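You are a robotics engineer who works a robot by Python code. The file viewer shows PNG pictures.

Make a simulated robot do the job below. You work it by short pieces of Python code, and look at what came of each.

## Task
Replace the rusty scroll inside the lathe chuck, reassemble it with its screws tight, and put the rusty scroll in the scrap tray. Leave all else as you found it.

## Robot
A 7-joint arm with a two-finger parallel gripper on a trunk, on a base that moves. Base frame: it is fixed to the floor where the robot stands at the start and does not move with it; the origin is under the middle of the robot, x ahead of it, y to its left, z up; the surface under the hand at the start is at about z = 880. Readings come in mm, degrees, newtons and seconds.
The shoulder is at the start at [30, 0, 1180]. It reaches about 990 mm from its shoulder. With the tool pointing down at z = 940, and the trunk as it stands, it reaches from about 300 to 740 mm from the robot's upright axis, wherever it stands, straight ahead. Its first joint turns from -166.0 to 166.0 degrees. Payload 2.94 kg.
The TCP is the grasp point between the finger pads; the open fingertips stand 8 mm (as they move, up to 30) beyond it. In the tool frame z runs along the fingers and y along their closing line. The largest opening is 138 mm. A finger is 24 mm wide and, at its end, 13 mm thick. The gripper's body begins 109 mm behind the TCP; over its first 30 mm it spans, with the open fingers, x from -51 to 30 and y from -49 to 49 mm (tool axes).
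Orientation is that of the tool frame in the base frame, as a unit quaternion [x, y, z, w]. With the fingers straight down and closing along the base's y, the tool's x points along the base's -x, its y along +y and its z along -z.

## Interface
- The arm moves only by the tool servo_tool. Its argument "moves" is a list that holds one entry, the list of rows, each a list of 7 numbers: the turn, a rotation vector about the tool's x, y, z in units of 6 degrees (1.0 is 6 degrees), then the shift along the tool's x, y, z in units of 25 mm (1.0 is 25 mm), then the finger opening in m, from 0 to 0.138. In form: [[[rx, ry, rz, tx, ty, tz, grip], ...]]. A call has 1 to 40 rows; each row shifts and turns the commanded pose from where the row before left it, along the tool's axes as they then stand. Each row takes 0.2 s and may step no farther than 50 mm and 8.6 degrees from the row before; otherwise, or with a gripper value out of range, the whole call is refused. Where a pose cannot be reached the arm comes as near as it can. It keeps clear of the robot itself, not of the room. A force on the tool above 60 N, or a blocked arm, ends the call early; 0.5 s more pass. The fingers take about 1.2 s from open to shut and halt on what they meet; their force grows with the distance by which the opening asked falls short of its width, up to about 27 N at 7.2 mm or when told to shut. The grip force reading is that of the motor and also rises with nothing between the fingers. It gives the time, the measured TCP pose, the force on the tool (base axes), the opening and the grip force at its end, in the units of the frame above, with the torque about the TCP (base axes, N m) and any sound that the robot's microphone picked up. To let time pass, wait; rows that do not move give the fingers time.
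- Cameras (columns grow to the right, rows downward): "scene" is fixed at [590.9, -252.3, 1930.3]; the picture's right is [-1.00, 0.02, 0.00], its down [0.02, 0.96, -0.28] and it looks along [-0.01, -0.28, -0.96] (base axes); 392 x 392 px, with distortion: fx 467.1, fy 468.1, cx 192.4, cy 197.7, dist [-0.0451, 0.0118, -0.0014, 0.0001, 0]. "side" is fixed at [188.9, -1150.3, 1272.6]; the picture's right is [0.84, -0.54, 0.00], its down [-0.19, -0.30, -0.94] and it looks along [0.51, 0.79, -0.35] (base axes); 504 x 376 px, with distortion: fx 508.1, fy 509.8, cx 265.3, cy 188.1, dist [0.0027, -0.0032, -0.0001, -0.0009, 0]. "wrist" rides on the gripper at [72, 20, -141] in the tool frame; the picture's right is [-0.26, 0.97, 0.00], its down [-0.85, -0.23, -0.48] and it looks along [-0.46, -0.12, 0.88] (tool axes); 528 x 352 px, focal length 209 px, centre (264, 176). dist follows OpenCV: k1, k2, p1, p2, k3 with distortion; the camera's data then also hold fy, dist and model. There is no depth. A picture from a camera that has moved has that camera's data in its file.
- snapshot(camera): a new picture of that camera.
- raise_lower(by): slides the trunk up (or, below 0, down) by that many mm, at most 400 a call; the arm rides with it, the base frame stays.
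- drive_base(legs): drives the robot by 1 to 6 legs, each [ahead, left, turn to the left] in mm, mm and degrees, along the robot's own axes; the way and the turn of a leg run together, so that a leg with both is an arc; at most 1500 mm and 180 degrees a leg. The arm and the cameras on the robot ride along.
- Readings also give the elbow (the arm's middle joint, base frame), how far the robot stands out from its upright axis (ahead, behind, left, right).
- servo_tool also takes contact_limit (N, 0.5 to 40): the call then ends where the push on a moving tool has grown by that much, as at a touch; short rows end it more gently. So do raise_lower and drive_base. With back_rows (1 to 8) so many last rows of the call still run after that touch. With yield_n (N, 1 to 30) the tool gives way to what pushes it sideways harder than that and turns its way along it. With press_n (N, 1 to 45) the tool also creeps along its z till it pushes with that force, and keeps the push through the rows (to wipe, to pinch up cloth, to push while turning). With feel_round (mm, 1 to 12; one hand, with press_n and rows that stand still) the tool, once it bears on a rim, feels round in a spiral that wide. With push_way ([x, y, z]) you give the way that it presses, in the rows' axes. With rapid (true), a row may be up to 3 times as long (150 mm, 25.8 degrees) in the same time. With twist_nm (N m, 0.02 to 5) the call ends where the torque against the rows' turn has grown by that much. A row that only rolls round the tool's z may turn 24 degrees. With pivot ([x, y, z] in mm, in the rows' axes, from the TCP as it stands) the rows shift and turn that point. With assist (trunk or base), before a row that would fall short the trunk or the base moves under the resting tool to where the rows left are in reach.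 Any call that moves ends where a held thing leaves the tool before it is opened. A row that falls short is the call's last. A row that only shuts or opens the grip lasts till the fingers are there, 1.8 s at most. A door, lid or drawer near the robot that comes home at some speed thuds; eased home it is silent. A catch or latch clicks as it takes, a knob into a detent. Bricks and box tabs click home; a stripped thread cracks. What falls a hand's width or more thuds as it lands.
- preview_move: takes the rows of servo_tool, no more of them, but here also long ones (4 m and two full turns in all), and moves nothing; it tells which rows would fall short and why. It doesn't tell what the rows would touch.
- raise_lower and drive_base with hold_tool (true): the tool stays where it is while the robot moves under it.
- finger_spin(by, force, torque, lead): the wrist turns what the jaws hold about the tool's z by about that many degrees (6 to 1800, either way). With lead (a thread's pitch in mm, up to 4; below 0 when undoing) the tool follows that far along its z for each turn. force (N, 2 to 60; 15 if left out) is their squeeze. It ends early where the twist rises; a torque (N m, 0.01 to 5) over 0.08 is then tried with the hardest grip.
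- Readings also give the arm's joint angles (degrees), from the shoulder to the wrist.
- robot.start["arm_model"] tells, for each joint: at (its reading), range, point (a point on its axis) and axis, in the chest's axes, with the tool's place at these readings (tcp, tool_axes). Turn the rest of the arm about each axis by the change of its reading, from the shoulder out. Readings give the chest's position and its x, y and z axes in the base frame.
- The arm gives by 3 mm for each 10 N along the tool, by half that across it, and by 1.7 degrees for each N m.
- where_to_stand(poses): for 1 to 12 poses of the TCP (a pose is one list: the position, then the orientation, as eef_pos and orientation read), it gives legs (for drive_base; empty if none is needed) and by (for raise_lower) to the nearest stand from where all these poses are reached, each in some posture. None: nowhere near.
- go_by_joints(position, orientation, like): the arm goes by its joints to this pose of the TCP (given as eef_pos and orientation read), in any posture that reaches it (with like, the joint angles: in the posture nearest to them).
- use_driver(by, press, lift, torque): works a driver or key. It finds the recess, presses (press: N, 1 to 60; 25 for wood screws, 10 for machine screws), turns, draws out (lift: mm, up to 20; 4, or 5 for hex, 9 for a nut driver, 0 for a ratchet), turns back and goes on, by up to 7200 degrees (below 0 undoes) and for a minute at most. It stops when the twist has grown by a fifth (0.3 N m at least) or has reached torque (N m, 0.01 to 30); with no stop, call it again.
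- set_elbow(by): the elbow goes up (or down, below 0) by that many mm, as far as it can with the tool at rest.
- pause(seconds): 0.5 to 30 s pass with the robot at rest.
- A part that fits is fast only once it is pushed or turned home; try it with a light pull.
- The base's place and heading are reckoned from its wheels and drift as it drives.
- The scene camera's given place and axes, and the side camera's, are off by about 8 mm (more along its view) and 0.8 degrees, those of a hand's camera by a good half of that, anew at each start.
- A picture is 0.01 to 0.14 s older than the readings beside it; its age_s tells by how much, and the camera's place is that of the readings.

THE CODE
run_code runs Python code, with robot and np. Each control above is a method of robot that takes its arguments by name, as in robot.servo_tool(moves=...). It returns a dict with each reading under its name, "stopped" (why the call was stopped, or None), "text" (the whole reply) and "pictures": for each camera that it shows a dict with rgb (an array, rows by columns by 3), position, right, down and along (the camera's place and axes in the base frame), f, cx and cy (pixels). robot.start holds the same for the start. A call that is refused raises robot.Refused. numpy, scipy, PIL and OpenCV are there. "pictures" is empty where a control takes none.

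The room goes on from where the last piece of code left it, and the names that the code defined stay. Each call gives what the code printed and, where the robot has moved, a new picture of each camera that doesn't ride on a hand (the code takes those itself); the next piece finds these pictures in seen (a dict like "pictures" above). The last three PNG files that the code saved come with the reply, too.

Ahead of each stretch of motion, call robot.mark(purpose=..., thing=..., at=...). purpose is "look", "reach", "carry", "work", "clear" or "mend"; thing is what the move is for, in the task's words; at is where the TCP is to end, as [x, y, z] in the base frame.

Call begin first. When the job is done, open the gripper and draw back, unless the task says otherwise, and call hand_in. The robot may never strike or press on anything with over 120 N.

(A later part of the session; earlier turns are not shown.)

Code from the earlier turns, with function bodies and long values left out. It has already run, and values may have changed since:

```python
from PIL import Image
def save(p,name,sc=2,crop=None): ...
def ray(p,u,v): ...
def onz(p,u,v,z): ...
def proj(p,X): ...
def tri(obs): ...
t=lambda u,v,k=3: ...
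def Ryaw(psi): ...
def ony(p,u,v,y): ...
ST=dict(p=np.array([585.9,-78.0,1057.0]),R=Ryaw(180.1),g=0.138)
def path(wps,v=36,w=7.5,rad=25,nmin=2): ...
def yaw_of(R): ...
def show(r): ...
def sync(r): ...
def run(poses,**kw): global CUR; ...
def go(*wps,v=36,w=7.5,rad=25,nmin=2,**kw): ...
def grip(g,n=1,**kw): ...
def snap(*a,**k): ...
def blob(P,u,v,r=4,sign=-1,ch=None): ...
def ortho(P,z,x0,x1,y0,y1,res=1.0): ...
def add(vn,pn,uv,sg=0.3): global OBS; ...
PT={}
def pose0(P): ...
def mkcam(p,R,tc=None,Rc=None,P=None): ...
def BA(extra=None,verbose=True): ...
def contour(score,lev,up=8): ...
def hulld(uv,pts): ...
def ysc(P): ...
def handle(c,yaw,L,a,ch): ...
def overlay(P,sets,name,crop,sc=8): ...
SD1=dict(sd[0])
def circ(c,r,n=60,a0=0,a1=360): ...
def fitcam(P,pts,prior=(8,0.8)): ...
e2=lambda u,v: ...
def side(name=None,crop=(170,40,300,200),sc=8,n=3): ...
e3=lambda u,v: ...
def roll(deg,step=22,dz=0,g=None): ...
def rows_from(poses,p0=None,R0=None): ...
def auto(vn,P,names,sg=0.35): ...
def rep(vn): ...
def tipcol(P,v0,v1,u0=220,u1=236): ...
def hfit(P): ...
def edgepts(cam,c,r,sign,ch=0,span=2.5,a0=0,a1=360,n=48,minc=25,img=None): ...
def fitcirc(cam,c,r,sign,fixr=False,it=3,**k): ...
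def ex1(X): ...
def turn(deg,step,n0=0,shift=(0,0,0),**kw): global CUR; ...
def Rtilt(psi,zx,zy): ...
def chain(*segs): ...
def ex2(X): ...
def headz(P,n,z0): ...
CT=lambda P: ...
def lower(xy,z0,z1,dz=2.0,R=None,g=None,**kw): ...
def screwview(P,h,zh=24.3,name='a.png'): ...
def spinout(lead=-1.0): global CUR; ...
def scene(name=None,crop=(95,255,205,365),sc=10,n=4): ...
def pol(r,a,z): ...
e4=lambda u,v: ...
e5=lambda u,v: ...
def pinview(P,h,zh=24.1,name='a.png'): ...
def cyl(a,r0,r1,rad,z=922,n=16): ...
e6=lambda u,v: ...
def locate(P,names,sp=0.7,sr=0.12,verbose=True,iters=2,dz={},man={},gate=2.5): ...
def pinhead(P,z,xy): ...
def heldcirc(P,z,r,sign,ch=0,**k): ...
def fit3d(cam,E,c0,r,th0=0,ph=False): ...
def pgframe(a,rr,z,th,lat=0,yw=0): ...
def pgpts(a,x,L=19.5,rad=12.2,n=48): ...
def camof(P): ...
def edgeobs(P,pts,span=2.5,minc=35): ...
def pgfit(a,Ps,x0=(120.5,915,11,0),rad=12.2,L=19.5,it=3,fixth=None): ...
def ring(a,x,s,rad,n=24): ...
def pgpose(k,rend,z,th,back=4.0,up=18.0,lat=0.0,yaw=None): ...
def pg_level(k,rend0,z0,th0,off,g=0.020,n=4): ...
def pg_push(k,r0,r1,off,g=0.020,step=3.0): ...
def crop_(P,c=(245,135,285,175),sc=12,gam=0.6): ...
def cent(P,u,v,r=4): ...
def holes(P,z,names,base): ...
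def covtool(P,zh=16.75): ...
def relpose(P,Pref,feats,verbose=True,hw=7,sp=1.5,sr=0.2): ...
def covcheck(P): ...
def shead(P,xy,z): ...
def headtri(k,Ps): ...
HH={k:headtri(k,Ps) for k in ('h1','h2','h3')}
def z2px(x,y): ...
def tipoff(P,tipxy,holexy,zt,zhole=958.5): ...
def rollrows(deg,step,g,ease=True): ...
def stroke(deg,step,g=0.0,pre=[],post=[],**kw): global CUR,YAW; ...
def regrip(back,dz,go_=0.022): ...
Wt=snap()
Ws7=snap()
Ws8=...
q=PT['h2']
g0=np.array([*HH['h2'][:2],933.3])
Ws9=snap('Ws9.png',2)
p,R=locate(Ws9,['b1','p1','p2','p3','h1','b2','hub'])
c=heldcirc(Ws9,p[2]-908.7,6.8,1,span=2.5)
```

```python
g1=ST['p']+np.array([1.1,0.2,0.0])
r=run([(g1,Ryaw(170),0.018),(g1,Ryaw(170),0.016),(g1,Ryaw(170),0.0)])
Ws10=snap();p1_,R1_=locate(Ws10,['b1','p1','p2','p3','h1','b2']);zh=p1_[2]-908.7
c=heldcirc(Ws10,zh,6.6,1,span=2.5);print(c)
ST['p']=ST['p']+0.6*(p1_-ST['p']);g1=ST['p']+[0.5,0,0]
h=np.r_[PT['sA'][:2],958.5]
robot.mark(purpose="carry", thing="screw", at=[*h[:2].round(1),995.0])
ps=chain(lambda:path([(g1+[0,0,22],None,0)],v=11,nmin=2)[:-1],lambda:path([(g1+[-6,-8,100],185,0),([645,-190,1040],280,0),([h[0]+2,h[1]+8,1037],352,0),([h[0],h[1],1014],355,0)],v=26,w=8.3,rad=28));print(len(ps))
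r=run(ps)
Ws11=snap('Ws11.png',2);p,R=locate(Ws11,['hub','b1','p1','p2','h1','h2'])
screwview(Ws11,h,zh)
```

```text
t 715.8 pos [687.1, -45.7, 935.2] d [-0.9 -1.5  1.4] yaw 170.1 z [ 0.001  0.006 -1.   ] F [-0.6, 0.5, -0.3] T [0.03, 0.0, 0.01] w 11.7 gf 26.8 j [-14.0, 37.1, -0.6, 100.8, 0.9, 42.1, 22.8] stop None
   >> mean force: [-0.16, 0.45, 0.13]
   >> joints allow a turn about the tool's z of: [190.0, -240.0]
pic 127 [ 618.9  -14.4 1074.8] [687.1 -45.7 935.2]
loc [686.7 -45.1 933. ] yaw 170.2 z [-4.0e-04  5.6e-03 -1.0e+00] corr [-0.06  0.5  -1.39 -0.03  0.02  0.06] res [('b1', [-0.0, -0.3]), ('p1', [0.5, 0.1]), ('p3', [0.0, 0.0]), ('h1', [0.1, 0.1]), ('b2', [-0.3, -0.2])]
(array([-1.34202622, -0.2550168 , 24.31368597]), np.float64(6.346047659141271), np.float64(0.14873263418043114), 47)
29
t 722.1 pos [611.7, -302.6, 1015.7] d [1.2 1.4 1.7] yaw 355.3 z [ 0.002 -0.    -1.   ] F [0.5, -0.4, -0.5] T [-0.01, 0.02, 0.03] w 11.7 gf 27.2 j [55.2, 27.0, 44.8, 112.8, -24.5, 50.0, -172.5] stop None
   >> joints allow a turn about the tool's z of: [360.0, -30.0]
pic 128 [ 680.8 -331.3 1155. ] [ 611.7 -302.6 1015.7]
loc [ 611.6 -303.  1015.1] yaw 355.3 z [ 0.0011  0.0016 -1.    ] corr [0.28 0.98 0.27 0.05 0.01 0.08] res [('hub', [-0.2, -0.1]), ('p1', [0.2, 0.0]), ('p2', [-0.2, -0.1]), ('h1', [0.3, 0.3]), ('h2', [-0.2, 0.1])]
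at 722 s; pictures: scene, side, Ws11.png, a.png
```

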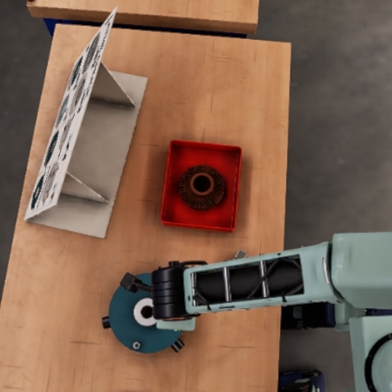

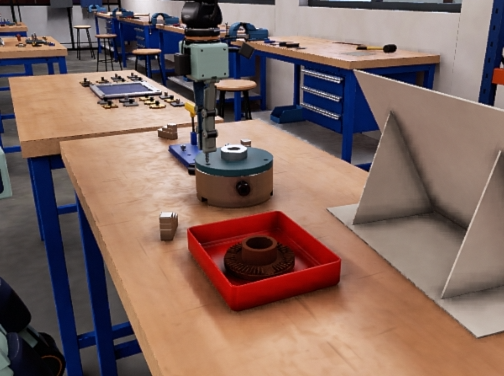

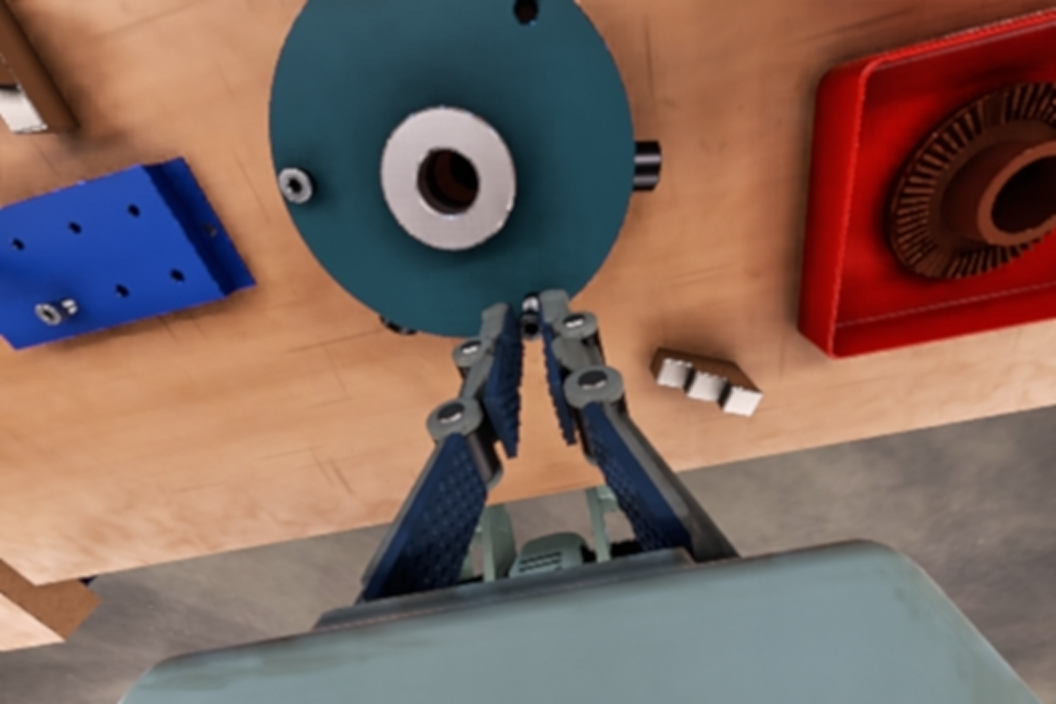

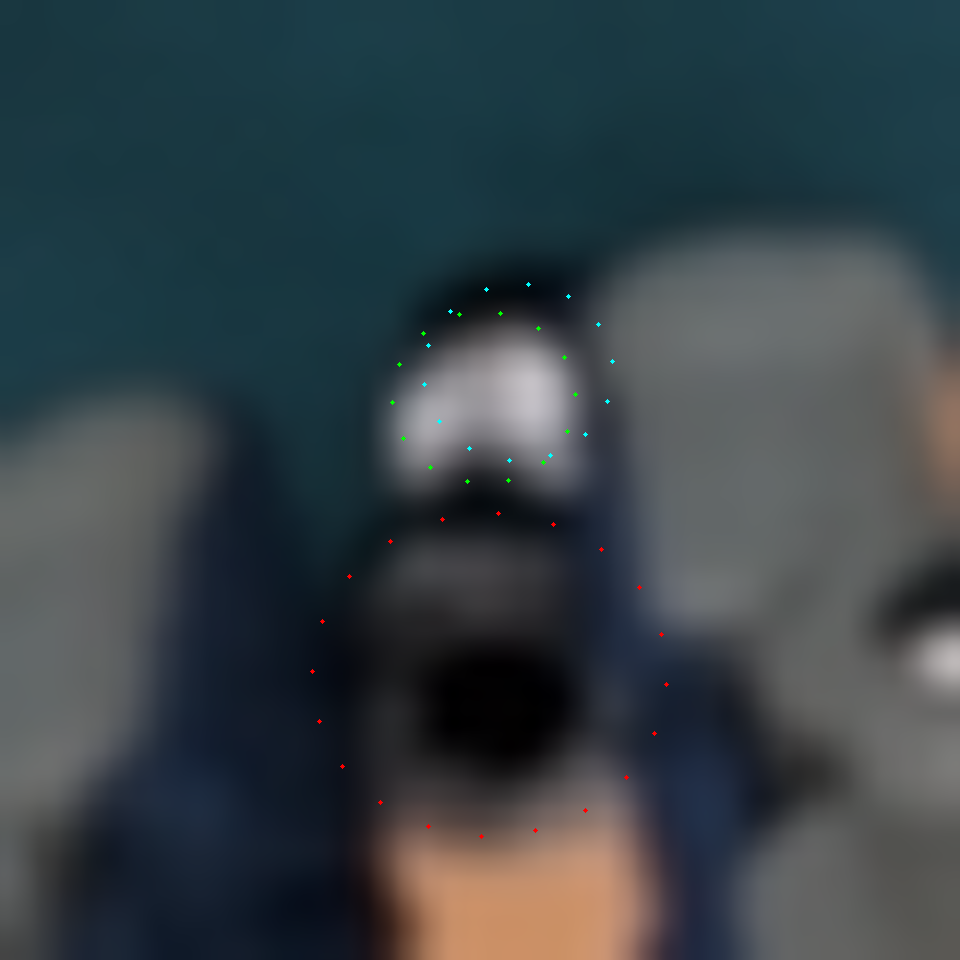

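```python
d=tipoff(Ws11,(486,412),(516,360),52.0);tt=onz(CT(Ws11),*z2px(486,412),52.0)
t1=ST['p']+np.array([0.7*d[0],0.7*d[1],-2.4])
r=run([(t1+[0,0,1.0],Ryaw(355),0.0),(t1,Ryaw(355),0.0)])
Ws12=snap();p,R=locate(Ws12,['hub','b1','p1','p2','h1','h2'])
screwview(Ws12,h,zh)
print('tip',p+R@tt,h)
```

```text
tip in tool [-0.64 -0.07 52.  ] tip [ 611.01 -302.76  963.08] hole [ 611.06 -304.15  958.5 ] move [ 0.05 -1.4  -4.58]
t 722.7 pos [609.6, -303.1, 1013.1] d [-0.9  1.9  1.5] yaw 355.2 z [ 0.002 -0.    -1.   ] F [0.1, -0.3, -0.8] T [0.04, -0.01, -0.03] w 11.7 gf 26.5 j [57.5, 28.2, 47.7, 112.8, -26.8, 50.6, -170.6] stop None
   >> joints allow a turn about the tool's z of: [360.0, -30.0]
pic 129 [ 681.1 -330.1 1153.8] [ 609.6 -303.1 1013.1]
loc [ 611.3 -304.3 1012.7] yaw 355.2 z [ 2.4e-03  2.0e-04 -1.0e+00] corr [ 0.89 -0.79 -0.21 -0.03 -0.04  0.01] res [('hub', [0.1, -0.1]), ('b1', [-1.6, -1.3]), ('p1', [0.2, 0.0]), ('p2', [-0.1, -0.0]), ('h1', [0.3, 0.3]), ('h2', [0.2, 0.2])]
tip [ 610.83256489 -304.20678764  960.68650984] [ 610.4899577  -304.04135534  958.5       ]
at 723 s; pictures: scene, side, a.png
```

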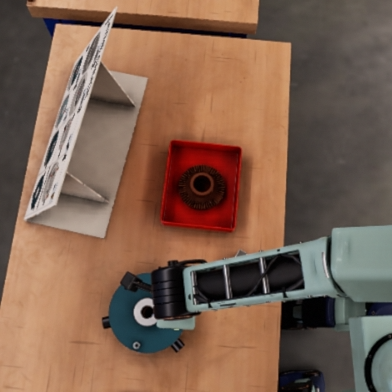

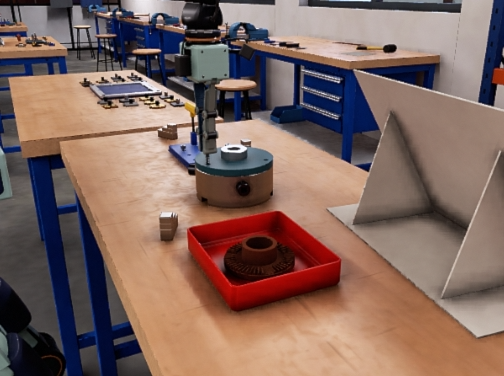

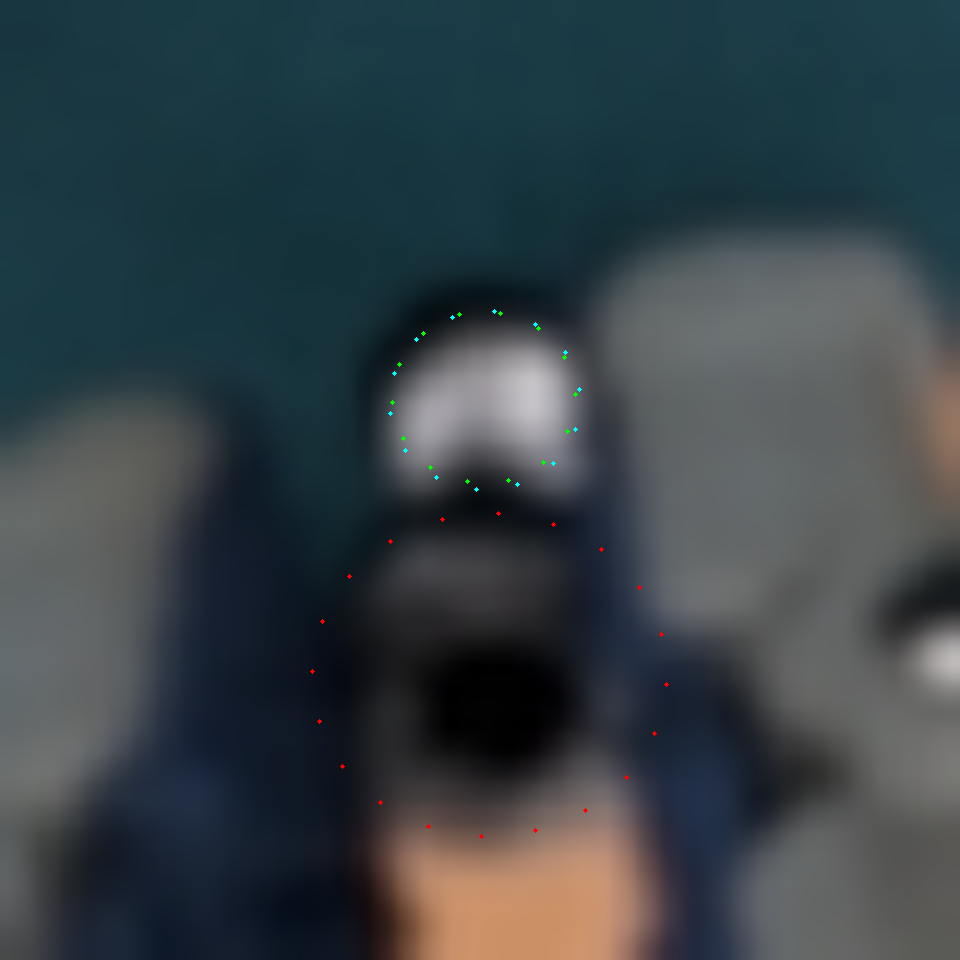

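```python
xy=ST['p'][:2]+[0.05,0.35];z0=ST['p'][2]
r=run([(np.array([*xy,z0-d]),Ryaw(355),0.0) for d in (1.0,2.4,4.2,6.5,9,11.5,14,16,17.5,19,20.5,22)],contact_limit=5)
Ws13=snap();p,R=locate(Ws13,['hub','b1','p1','p2','h1','h2'])
screwview(Ws13,h,zh)
```

```text
t 725.2 pos [611.6, -304.8, 997.1] d [ 1.  -0.1  7.5] yaw 355.3 z [ 0.002 -0.    -1.   ] F [0.0, 2.2, -1.0] T [0.01, -0.02, -0.01] w 11.7 gf 26.6 j [61.1, 33.0, 53.1, 113.5, -34.2, 50.5, -164.6] stop stopped in row 10: the force on the tool changed by as much as was asked; the commanded pose now lies on the row's line, as far along as the tool got
   >> joints allow a turn about the tool's z of: [360.0, -30.0]
   >> stopped in row 10: the force on the tool changed by as much as was asked; the commanded pose now lies on the row's line, as far along as the tool got
pic 130 [ 681.6 -330.6 1137.4] [ 611.6 -304.8  997.1]
loc [ 612.  -304.2  996.6] yaw 355.3 z [ 1.4e-03  6.0e-04 -1.0e+00] corr [ 0.24  0.43 -0.09 -0.02  0.06  0.08] res [('hub', [-0.1, -0.2]), ('b1', [-0.1, 1.6]), ('p1', [0.2, -0.2]), ('p2', [-0.0, -0.2]), ('h1', [0.0, 0.0]), ('h2', [0.0, 0.1])]
at 725 s; pictures: scene, side, a.png
```

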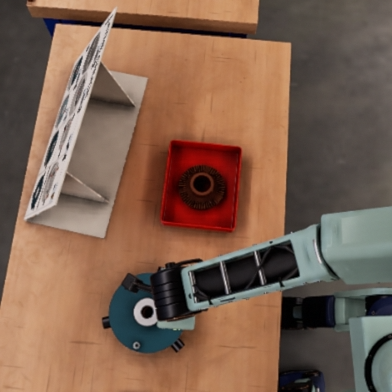

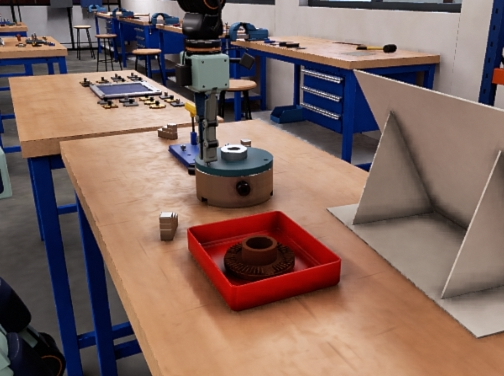

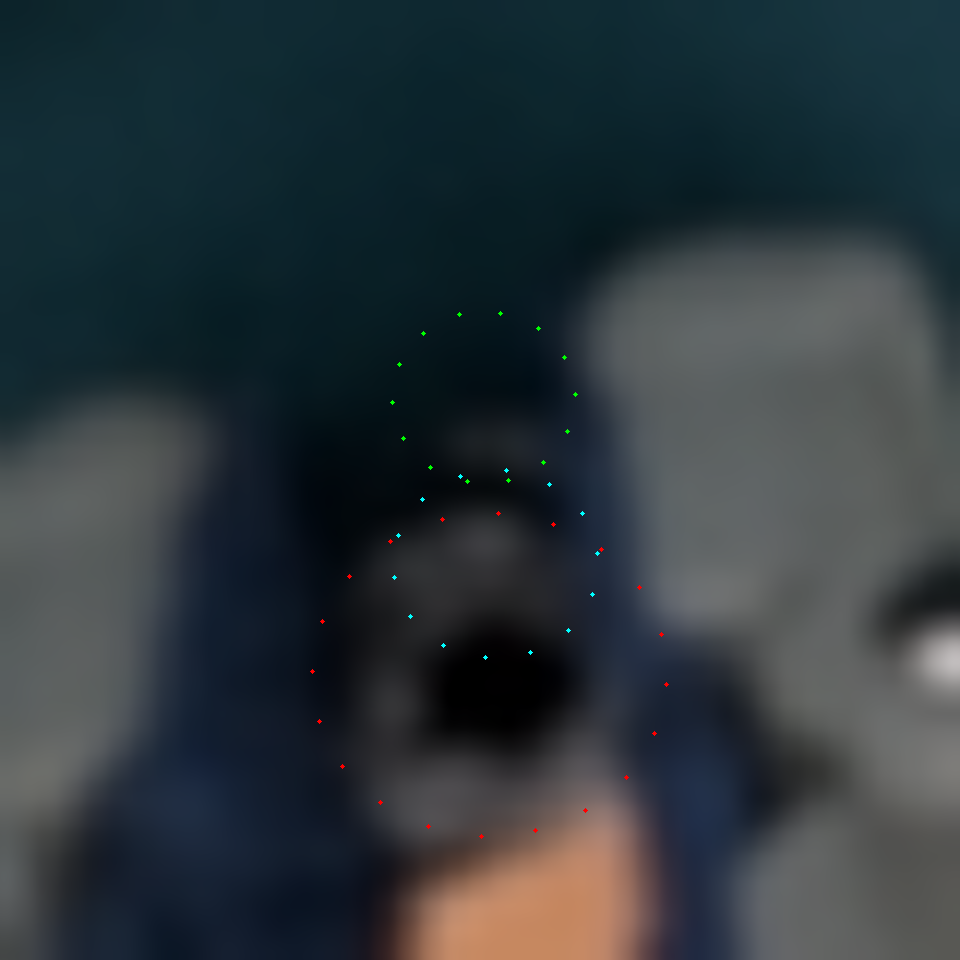

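```python
ST['p']=p.copy();ST['R']=Ryaw(355);YAW=355.0
def shrow(v,g): 
    s=ST['R'].T@np.array(v,float)/25;return [0,0,0,*map(float,s),g]
robot.mark(purpose="work", thing="screw", at=[610.6,-304.0,989.5])
r=stroke(350,13,0.0,pre=[shrow([-0.8,0.4,-1.0],0.0),[0,0,0,0,0,0,0.0]],press_n=3,twist_nm=0.15)
Ws14=snap();p,R=locate(Ws14,['hub','b1','p1','p2','h1','h2'])
screwview(Ws14,h,zh)
S=side('b.png',(185,120,245,180),16,n=6)
```

```text
t 731.8 pos [609.5, -303.5, 994.7] d [-2.5  0.7 -1.9] yaw 4.8 z [ 0.01   0.004 -1.   ] F [0.9, 3.6, 6.3] T [0.06, -0.04, 0.0] w 11.7 gf 26.8 j [-4.7, 25.1, -28.2, 113.8, 17.2, 44.8, 141.7] stop None
   >> joints allow a turn about the tool's z of: [70.0, -360.0]
   YAW 5.0
pic 131 [ 683.6 -319.4 1136.9] [ 609.5 -303.5  994.7]
loc [ 611.4 -303.9  994.8] yaw 5.1 z [ 0.0084  0.0038 -1.    ] corr [ 0.96  0.29 -0.18 -0.01  0.04  0.23] res [('hub', [-0.2, -0.4]), ('p1', [0.4, 0.2]), ('p2', [-0.7, -0.4]), ('h1', [0.2, 0.3]), ('h2', [0.2, 0.2])]
at 732 s; pictures: scene, side, a.png, b.png
```

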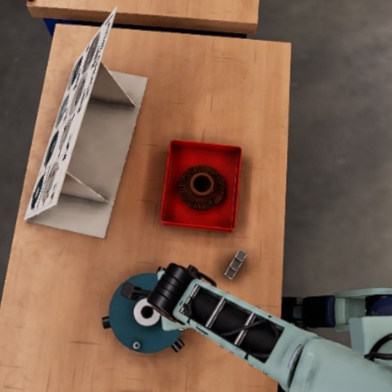

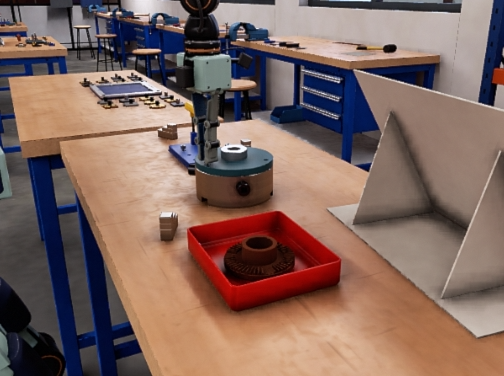

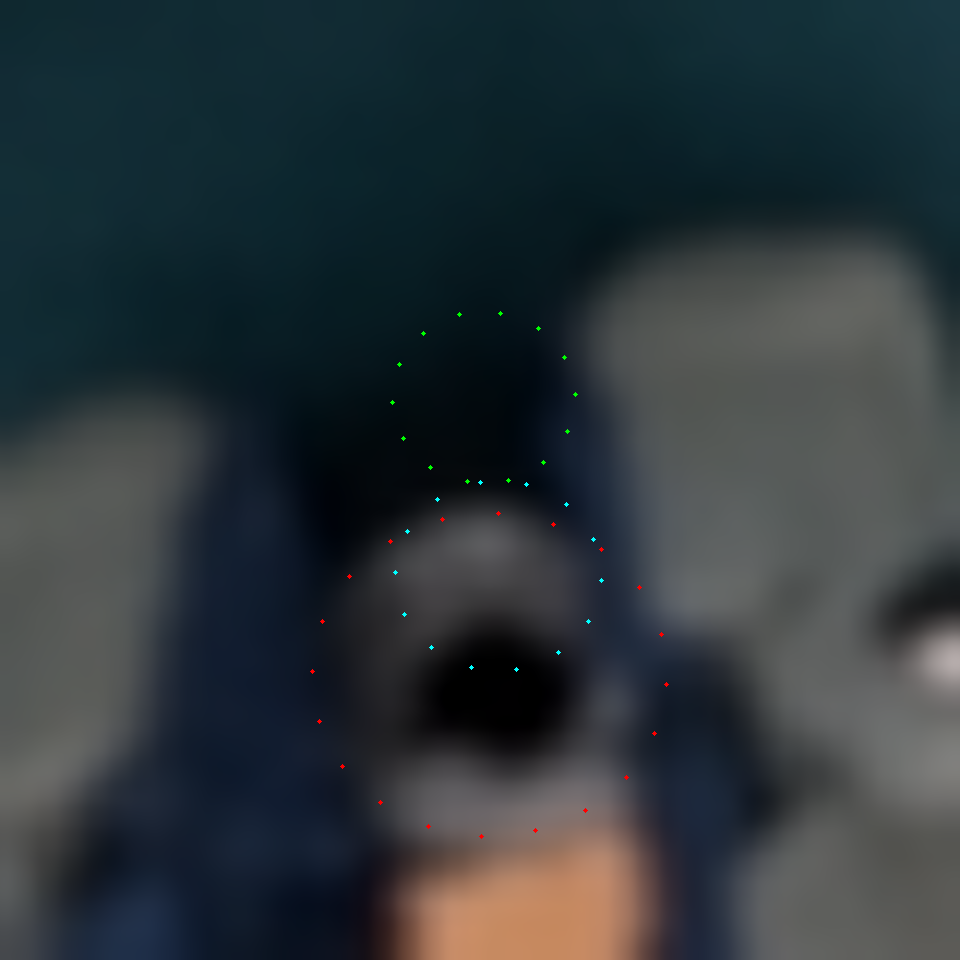

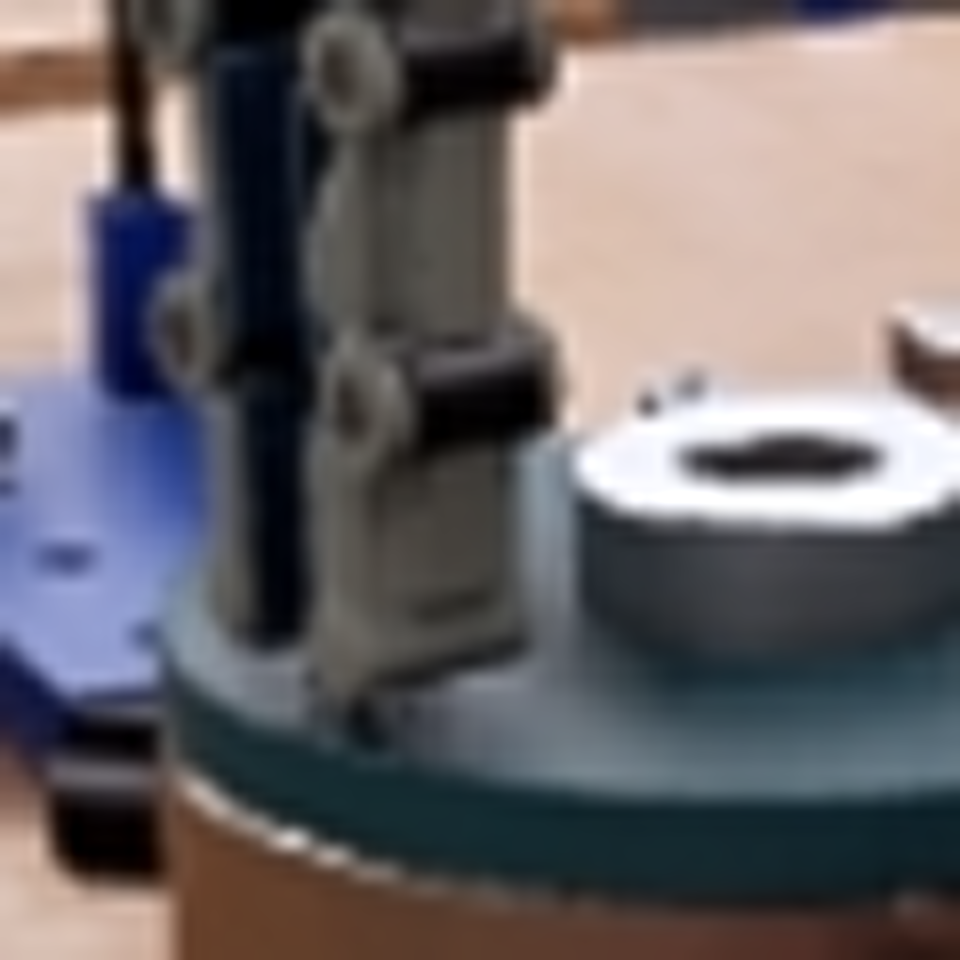

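```python
r=regrip(355,-1.7)
Wt=snap();p,R=locate(Wt,['hub','b1','p1','p2','h1','h2'])
r=stroke(360,20,0.0,twist_nm=0.15)
Ws15=snap();p,R=locate(Ws15,['hub','b1','p1','p2','h1','h2'])
Image.fromarray(np.hstack([crop_(P) for P in (Ws14,Wt,Ws15)])).save('a.png')
```

```text
Traceback (most recent call last):
  File "code148", line 1, in <module>
    r=regrip(355,-1.7)
  File "code141", line 5, in regrip
    return stroke(-back,24,go_,pre=pre,post=post)
  File "code140", line 8, in stroke
    r=robot.servo_tool(moves=[pre+rollrows(deg,step,g)+post],**kw);CUR=r
Refused: row 4 steps farther than a row can; nothing moved
at 732 s; pictures: scene, side
```

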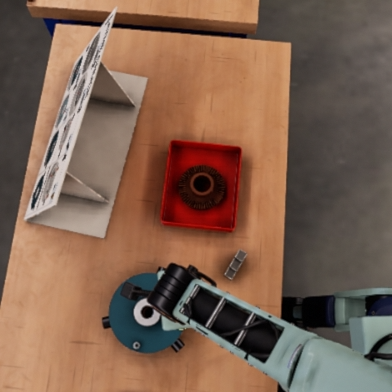

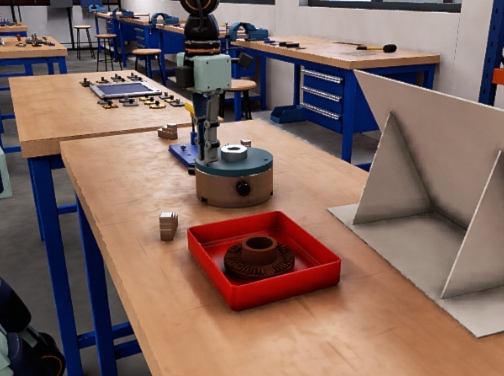

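```python
def regrip(back,dz,go_=0.022):
    pre=[[0,0,0,0,0,dz/25,go_]];post=[[0,0,0,0,0,0,0.0]]
    return stroke(-back,23.3,go_,pre=pre,post=post)
r=regrip(355,-1.7)
Wt=snap();p,R=locate(Wt,['hub','b1','p1','p2','h1','h2'])
r=stroke(360,20,0.0,twist_nm=0.15)
Ws15=snap();p,R=locate(Ws15,['hub','b1','p1','p2','h1','h2'])
Image.fromarray(np.hstack([crop_(P) for P in (Ws14,Wt,Ws15)])).save('a.png')
```

```text
t 736.3 pos [609.2, -303.4, 994.5] d [-2.8  0.8 -2.1] yaw 0.5 z [ 0.    -0.002 -1.   ] F [-0.1, 1.4, 0.0] T [0.04, -0.03, -0.02] w 11.7 gf 26.3 j [62.3, 34.3, 55.1, 113.7, -36.5, 51.1, -167.9] stop None
   >> joints allow a turn about the tool's z of: [360.0, -30.0]
   YAW 360.0
pic 132 [ 682.4 -322.8 1135.3] [ 609.2 -303.4  994.5]
loc [ 611.4 -303.7  994.1] yaw 0.5 z [ 4.0e-04 -2.2e-03 -1.0e+00] corr [ 1.61 -0.15 -0.24 -0.01  0.01  0.05] res [('hub', [-0.0, -0.3]), ('b1', [-1.4, -0.0]), ('p1', [0.4, 0.2]), ('p2', [-0.1, -0.1]), ('h1', [0.3, 0.0]), ('h2', [0.0, 0.0])]
t 740.7 pos [609.8, -304.2, 993.4] d [-2.2  0.  -3.2] yaw 0.1 z [ 0.002  0.002 -1.   ] F [1.1, 3.4, -0.2] T [0.11, -0.02, 0.0] w 11.7 gf 27.2 j [-2.0, 24.6, -24.7, 113.8, 14.6, 44.6, 148.7] stop None
   >> joints allow a turn about the tool's z of: [60.0, -360.0]
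   YAW 0.0
pic 133 [ 682.5 -323.3 1133.7] [ 609.8 -304.2  993.4]
loc [ 611.3 -303.7  993.2] yaw 0.4 z [ 0.0033  0.0029 -1.    ] corr [ 0.99  0.02  0.2   0.06 -0.01  0.28] res [('hub', [0.0, -0.3]), ('b1', [-1.3, -1.2]), ('p1', [0.1, 0.3]), ('p2', [-0.0, 0.1]), ('h1', [0.2, 0.1]), ('h2', [0.1, 0.3])]
at 741 s; pictures: scene, side, a.png
```

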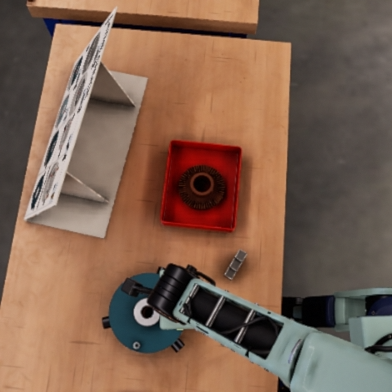

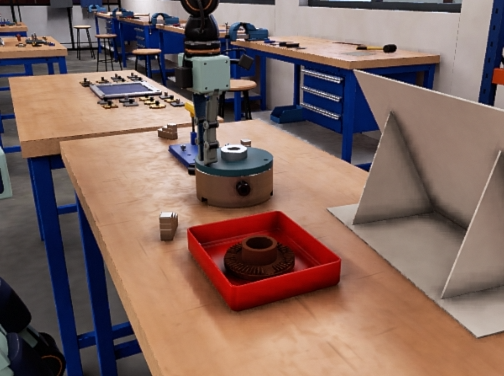

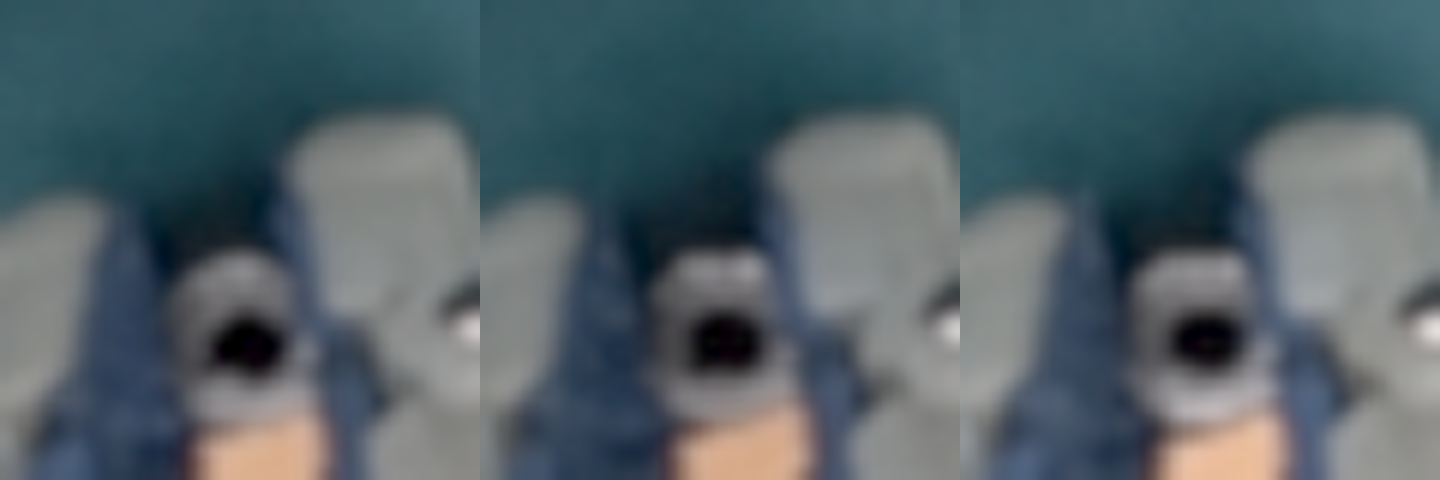

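```python
for i in range(2):
    r=regrip(360,1.2)
    r=stroke(360,20,0.0,twist_nm=0.15)
    Ws16=snap();p,R=locate(Ws16,['hub','b1','p1','p2','h1','h2'])
    if r['stopped']: break
S=side('b.png',(185,120,245,180),16,n=6)
Image.fromarray(np.hstack([crop_(P) for P in (Ws8,Ws15,Ws16)])).save('a.png')
```

```text
t 745.3 pos [609.7, -303.5, 993.7] d [-2.3  0.7 -2.9] yaw 0.2 z [ 0.  0. -1.] F [-0.7, 2.2, 0.3] T [0.03, 0.03, 0.0] w 11.7 gf 26.5 j [64.6, 36.3, 58.5, 113.7, -39.5, 52.6, -165.3] stop None
   >> joints allow a turn about the tool's z of: [360.0, -30.0]
   YAW 360.0
t 749.7 pos [609.5, -303.6, 992.4] d [-2.5  0.6 -4.2] yaw 0.0 z [ 0.006  0.    -1.   ] F [0.1, 2.1, 0.0] T [0.01, 0.04, 0.03] w 11.7 gf 27.0 j [0.3, 24.2, -21.8, 114.1, 12.9, 43.8, 150.3] stop None
   >> joints allow a turn about the tool's z of: [60.0, -360.0]
   YAW 0.0
pic 134 [ 682.9 -324.3 1132.9] [ 609.5 -303.6  992.4]
loc [ 610.6 -303.8  991.8] yaw 0.5 z [ 4.7e-03  5.0e-04 -1.0e+00] corr [ 0.04  0.12 -0.15  0.01  0.05  0.46] res [('hub', [-0.0, -0.2]), ('b1', [-1.9, -1.2]), ('p1', [0.5, 0.4]), ('p2', [0.0, 0.1]), ('h1', [0.3, 0.3]), ('h2', [-0.1, 0.1])]
t 754.3 pos [609.9, -303.6, 992.3] d [-2.1  0.6 -4.3] yaw 0.3 z [-0.002  0.002 -1.   ] F [0.4, -0.1, -0.6] T [0.07, 0.01, 0.02] w 11.7 gf 26.7 j [64.5, 36.5, 58.5, 113.8, -39.7, 52.4, -165.3] stop None
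   >> joints allow a turn about the tool's z of: [360.0, -30.0]
   YAW 360.0
t 759.2 pos [609.6, -304.3, 992.9] d [-2.4 -0.1 -3.7] yaw 0.2 z [ 0.004  0.002 -1.   ] F [-1.5, 0.2, -0.4] T [-0.04, -0.04, -0.02] w 11.7 gf 27.0 j [0.3, 24.4, -22.0, 113.9, 13.3, 43.9, 149.6] stop None
   >> joints allow a turn about the tool's z of: [60.0, -360.0]
   YAW 0.0
pic 135 [ 683.  -324.1 1132.5] [ 609.6 -304.3  992.9]
loc [ 611.  -304.1  991.9] yaw 0.3 z [ 0.0018  0.002  -1.    ] corr [ 0.56  0.04 -0.25 -0.02  0.07  0.14] res [('hub', [-0.1, -0.3]), ('b1', [-0.7, 0.9]), ('p1', [0.4, -0.1]), ('p2', [-0.1, -0.3]), ('h1', [0.2, 0.1]), ('h2', [0.1, 0.1])]
at 759 s; pictures: scene, side, b.png, a.png
```

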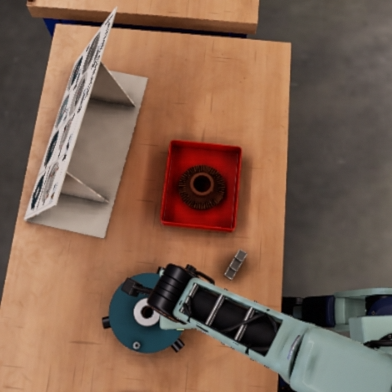

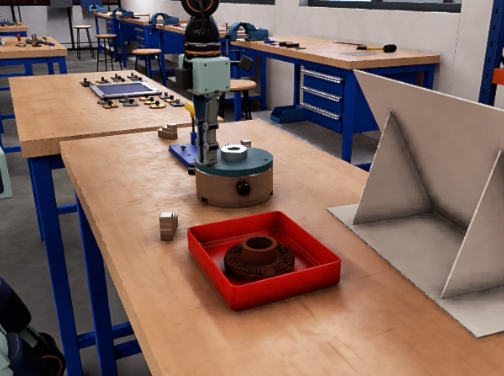

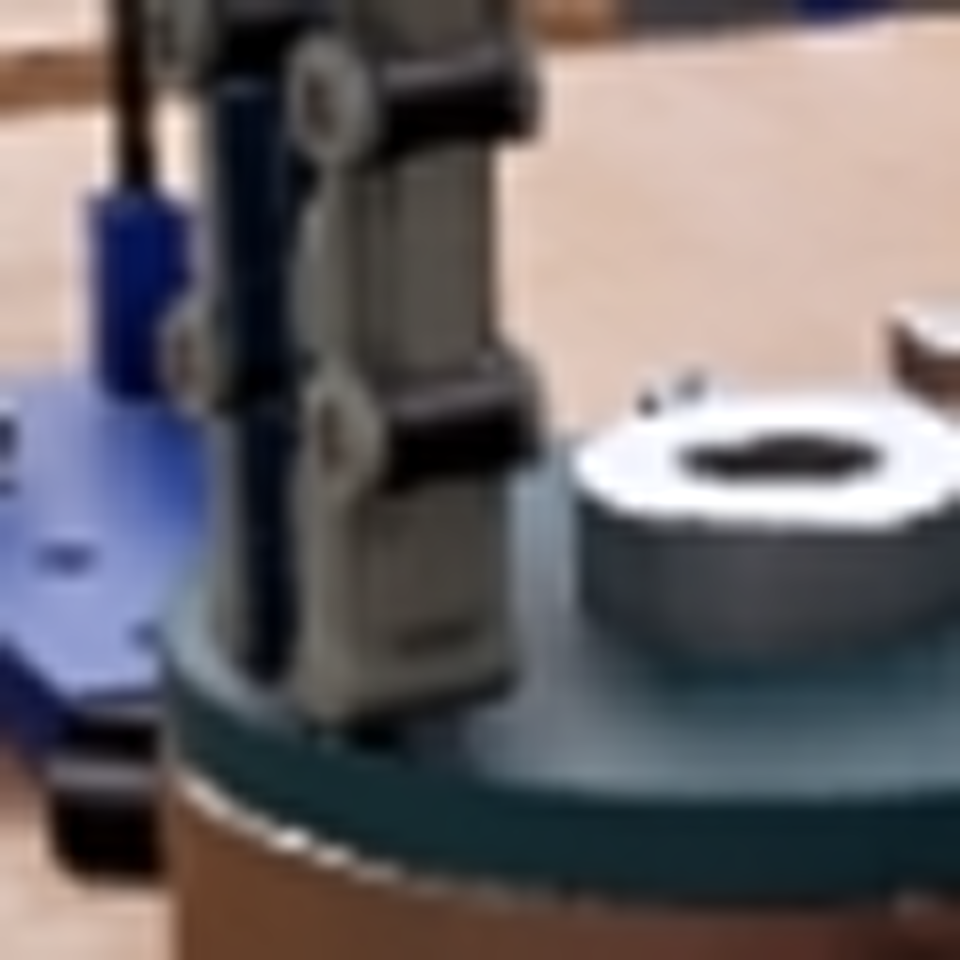

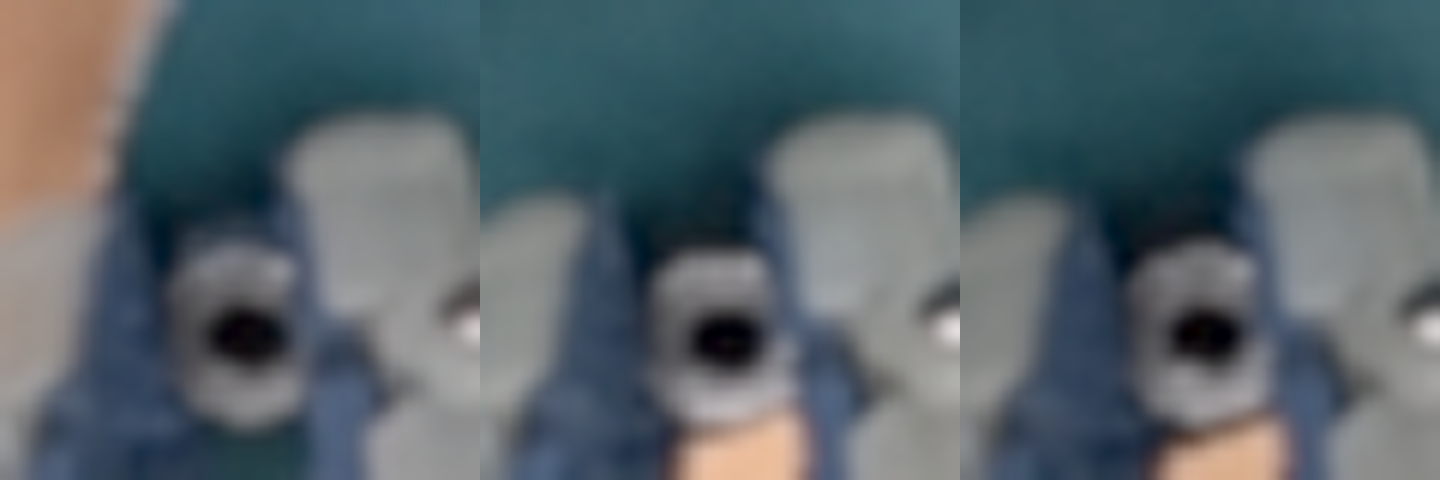

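```python
ST['p']=np.array([610.9,-304.0,991.6]);ST['R']=Ryaw(0)
robot.mark(purpose="clear", thing="screw", at=[610.9,-304.0,1015])
r=grip(22)
q=PT['h3'];g0=np.array([*HH['h3'][:2],933.3])
robot.mark(purpose="reach", thing="screw", at=g0.round(1).tolist())
r=go((ST['p']+[0,0,24],3,22),([645,-150,1024],110,22),([q[0]-8,q[1]-8,1010],168,22),(g0+[0,0,34],170,22),(g0+[0,0,0.5],170,22),v=28,w=8.2,rad=22)
Ws17=snap('Ws17.png',2);p,R=locate(Ws17,['b1','p1','p2','p3','h1','h2','b2'])
c=heldcirc(Ws17,p[2]-908.8,6.6,1,span=2.5);print(c)
print(R.T@(HH['h3']-p))
screwview(Ws17,q,p[2]-908.8)
S=side(n=6)
Image.fromarray(np.vstack([crop_(P,(185,135,285,180),12,1) for P in (SD1,S)])).save('b.png')
```

```text
t 760.4 pos [609.5, -303.7, 992.5] d [-1.4  0.3  0.9] yaw 0.5 z [ 0.002 -0.006 -1.   ] F [-0.1, -0.3, -0.7] T [-0.01, 0.0, -0.02] w 21.7 gf 0.0 j [-0.3, 24.3, -22.3, 114.0, 12.8, 43.8, 150.3] stop None
   >> mean force: [-0.24, -0.2, -1.07]
   >> joints allow a turn about the tool's z of: [60.0, -360.0]
t 766.0 pos [689.2, -1.9, 934.3] d [-2.2 -0.1  0.5] yaw 170.2 z [ 0.     0.004 -1.   ] F [0.3, -0.9, -0.7] T [0.01, 0.0, 0.01] w 21.7 gf 0.1 j [-6.8, 39.8, 15.4, 97.6, -13.8, 44.4, 38.5] stop None
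   >> joints allow a turn about the tool's z of: [190.0, -240.0]
pic 136 [ 621.2   28.3 1076.7] [689.2  -1.9 934.3]
loc [688.6  -2.5 933.8] yaw 170.2 z [-2.0e-04  4.6e-03 -1.0e+00] corr [-0.34 -0.03 -1.14  0.01  0.02  0.06] res [('b1', [1.2, -0.8]), ('p1', [0.2, 1.3]), ('p3', [0.0, -0.0]), ('h1', [-0.7, -0.2]), ('h2', [0.1, 0.2]), ('b2', [-0.4, -0.2])]
(array([-2.98212491,  1.32607531, 24.99294472]), np.float64(6.551811146447901), np.float64(0.040674832377746384), 48)
[-2.58035642  1.10075995 24.9363013 ]
at 766 s; pictures: scene, side, Ws17.png, a.png, b.png
```

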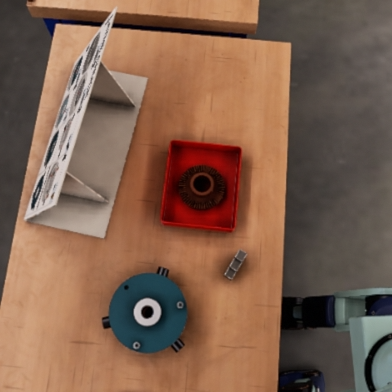

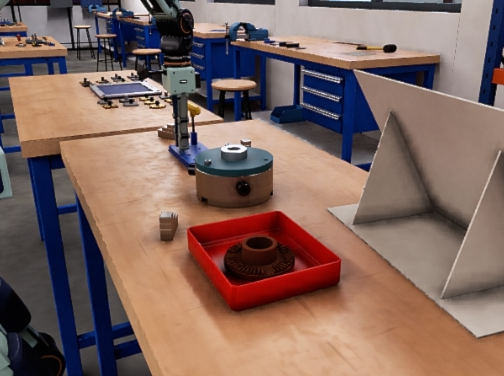

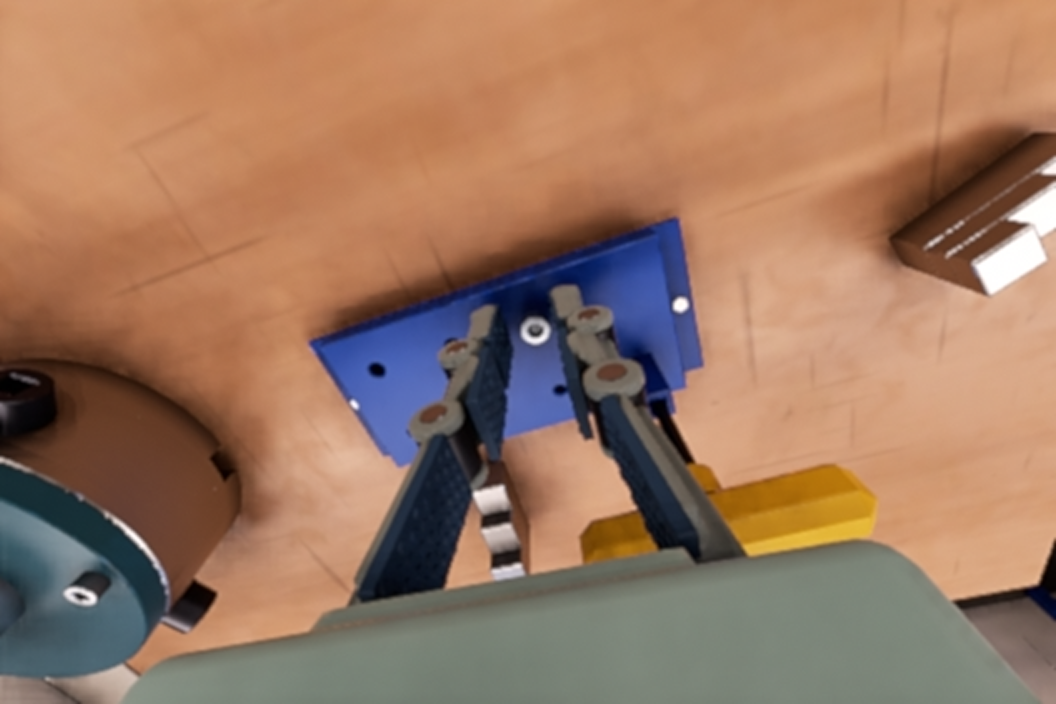

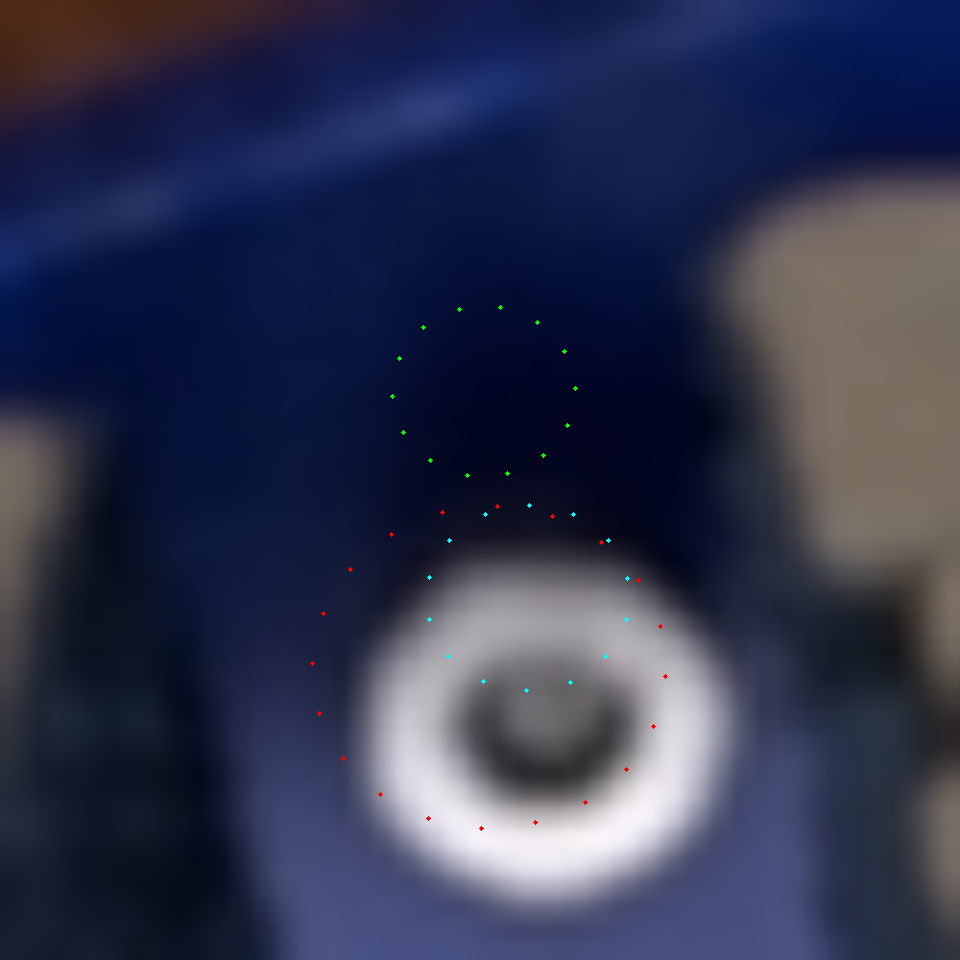

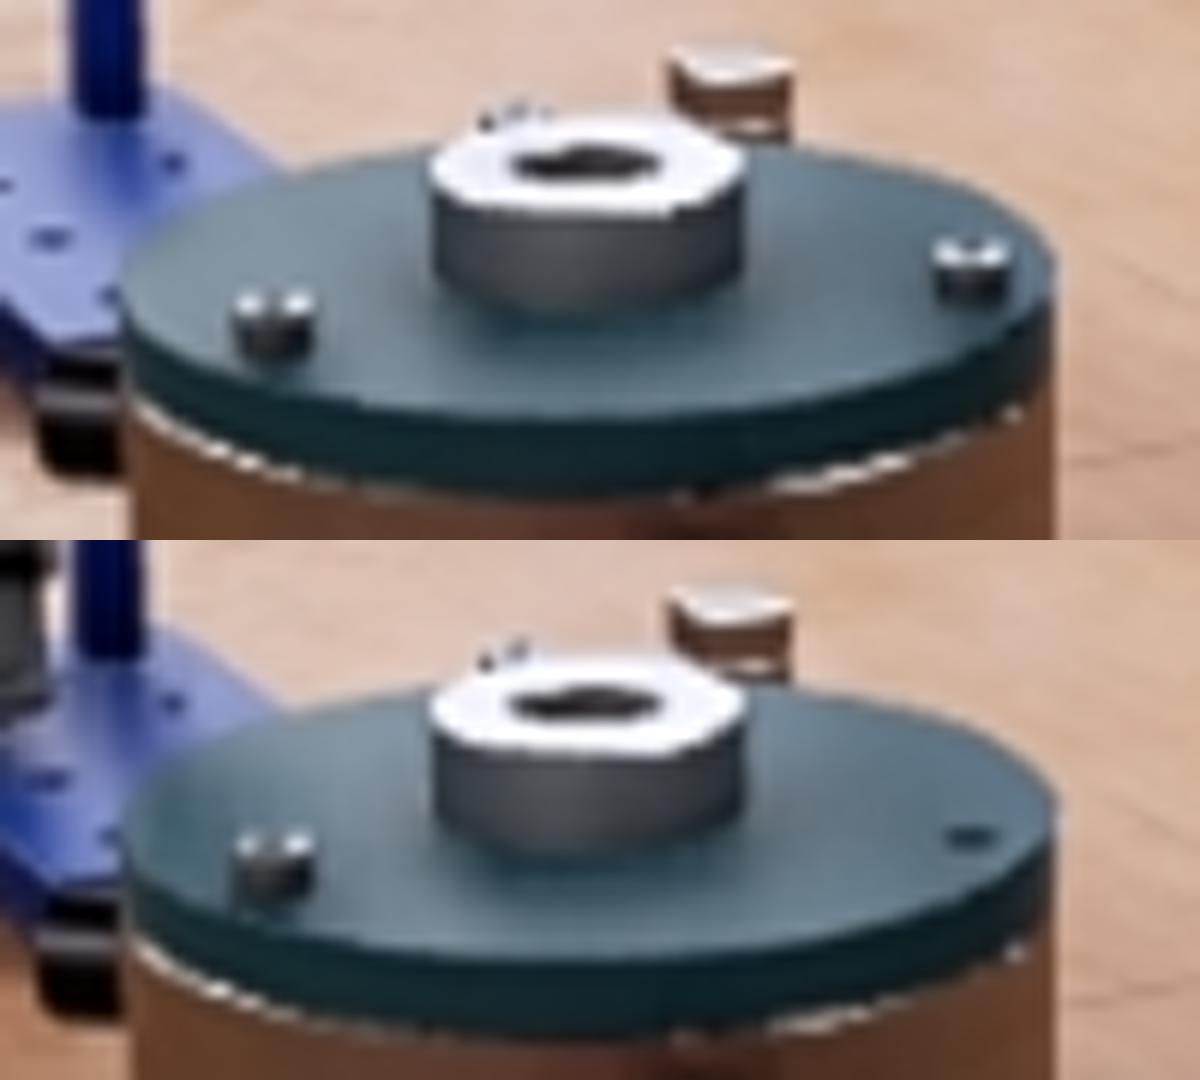

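```python
ST['p']=ST['p']+0.9*(p-ST['p'])
g0=np.array([691.9,-2.0,933.2])
r=run([(g0+[-0.6,0,0.3],Ryaw(170),0.020),(g0,Ryaw(170),0.017)])
Ws18=snap();p,R=locate(Ws18,['b1','p1','p2','p3','h1','h2','b2'])
c=heldcirc(Ws18,p[2]-908.8,6.6,1,span=2.5);print(c)
```

```text
t 766.9 pos [691.1, -0.0, 935.1] d [-0.8  2.   1.9] yaw 170.2 z [ 0.002  0.004 -1.   ] F [0.1, -0.5, -1.4] T [-0.02, 0.0, -0.02] w 16.8 gf 0.1 j [-6.9, 40.2, 15.3, 96.9, -13.8, 44.6, 38.5] stop None
   >> joints allow a turn about the tool's z of: [190.0, -240.0]
pic 137 [ 622.8   29.7 1074.5] [691.1  -0.  935.1]
loc [691.   -1.1 933.4] yaw 170.2 z [ 0.0015  0.0042 -1.    ] corr [ 0.16 -0.24 -0.87  0.01  0.01  0.01] res [('b1', [1.4, -0.7]), ('p1', [-0.2, 0.1]), ('p3', [0.3, -0.1]), ('h1', [-0.6, 0.0]), ('h2', [0.2, 0.4]), ('b2', [-0.5, -0.0])]
(array([-0.49008236, -0.39614426, 24.63084147]), np.float64(6.531197359418802), np.float64(0.07791288839592259), 48)
at 767 s; pictures: scene, side
```

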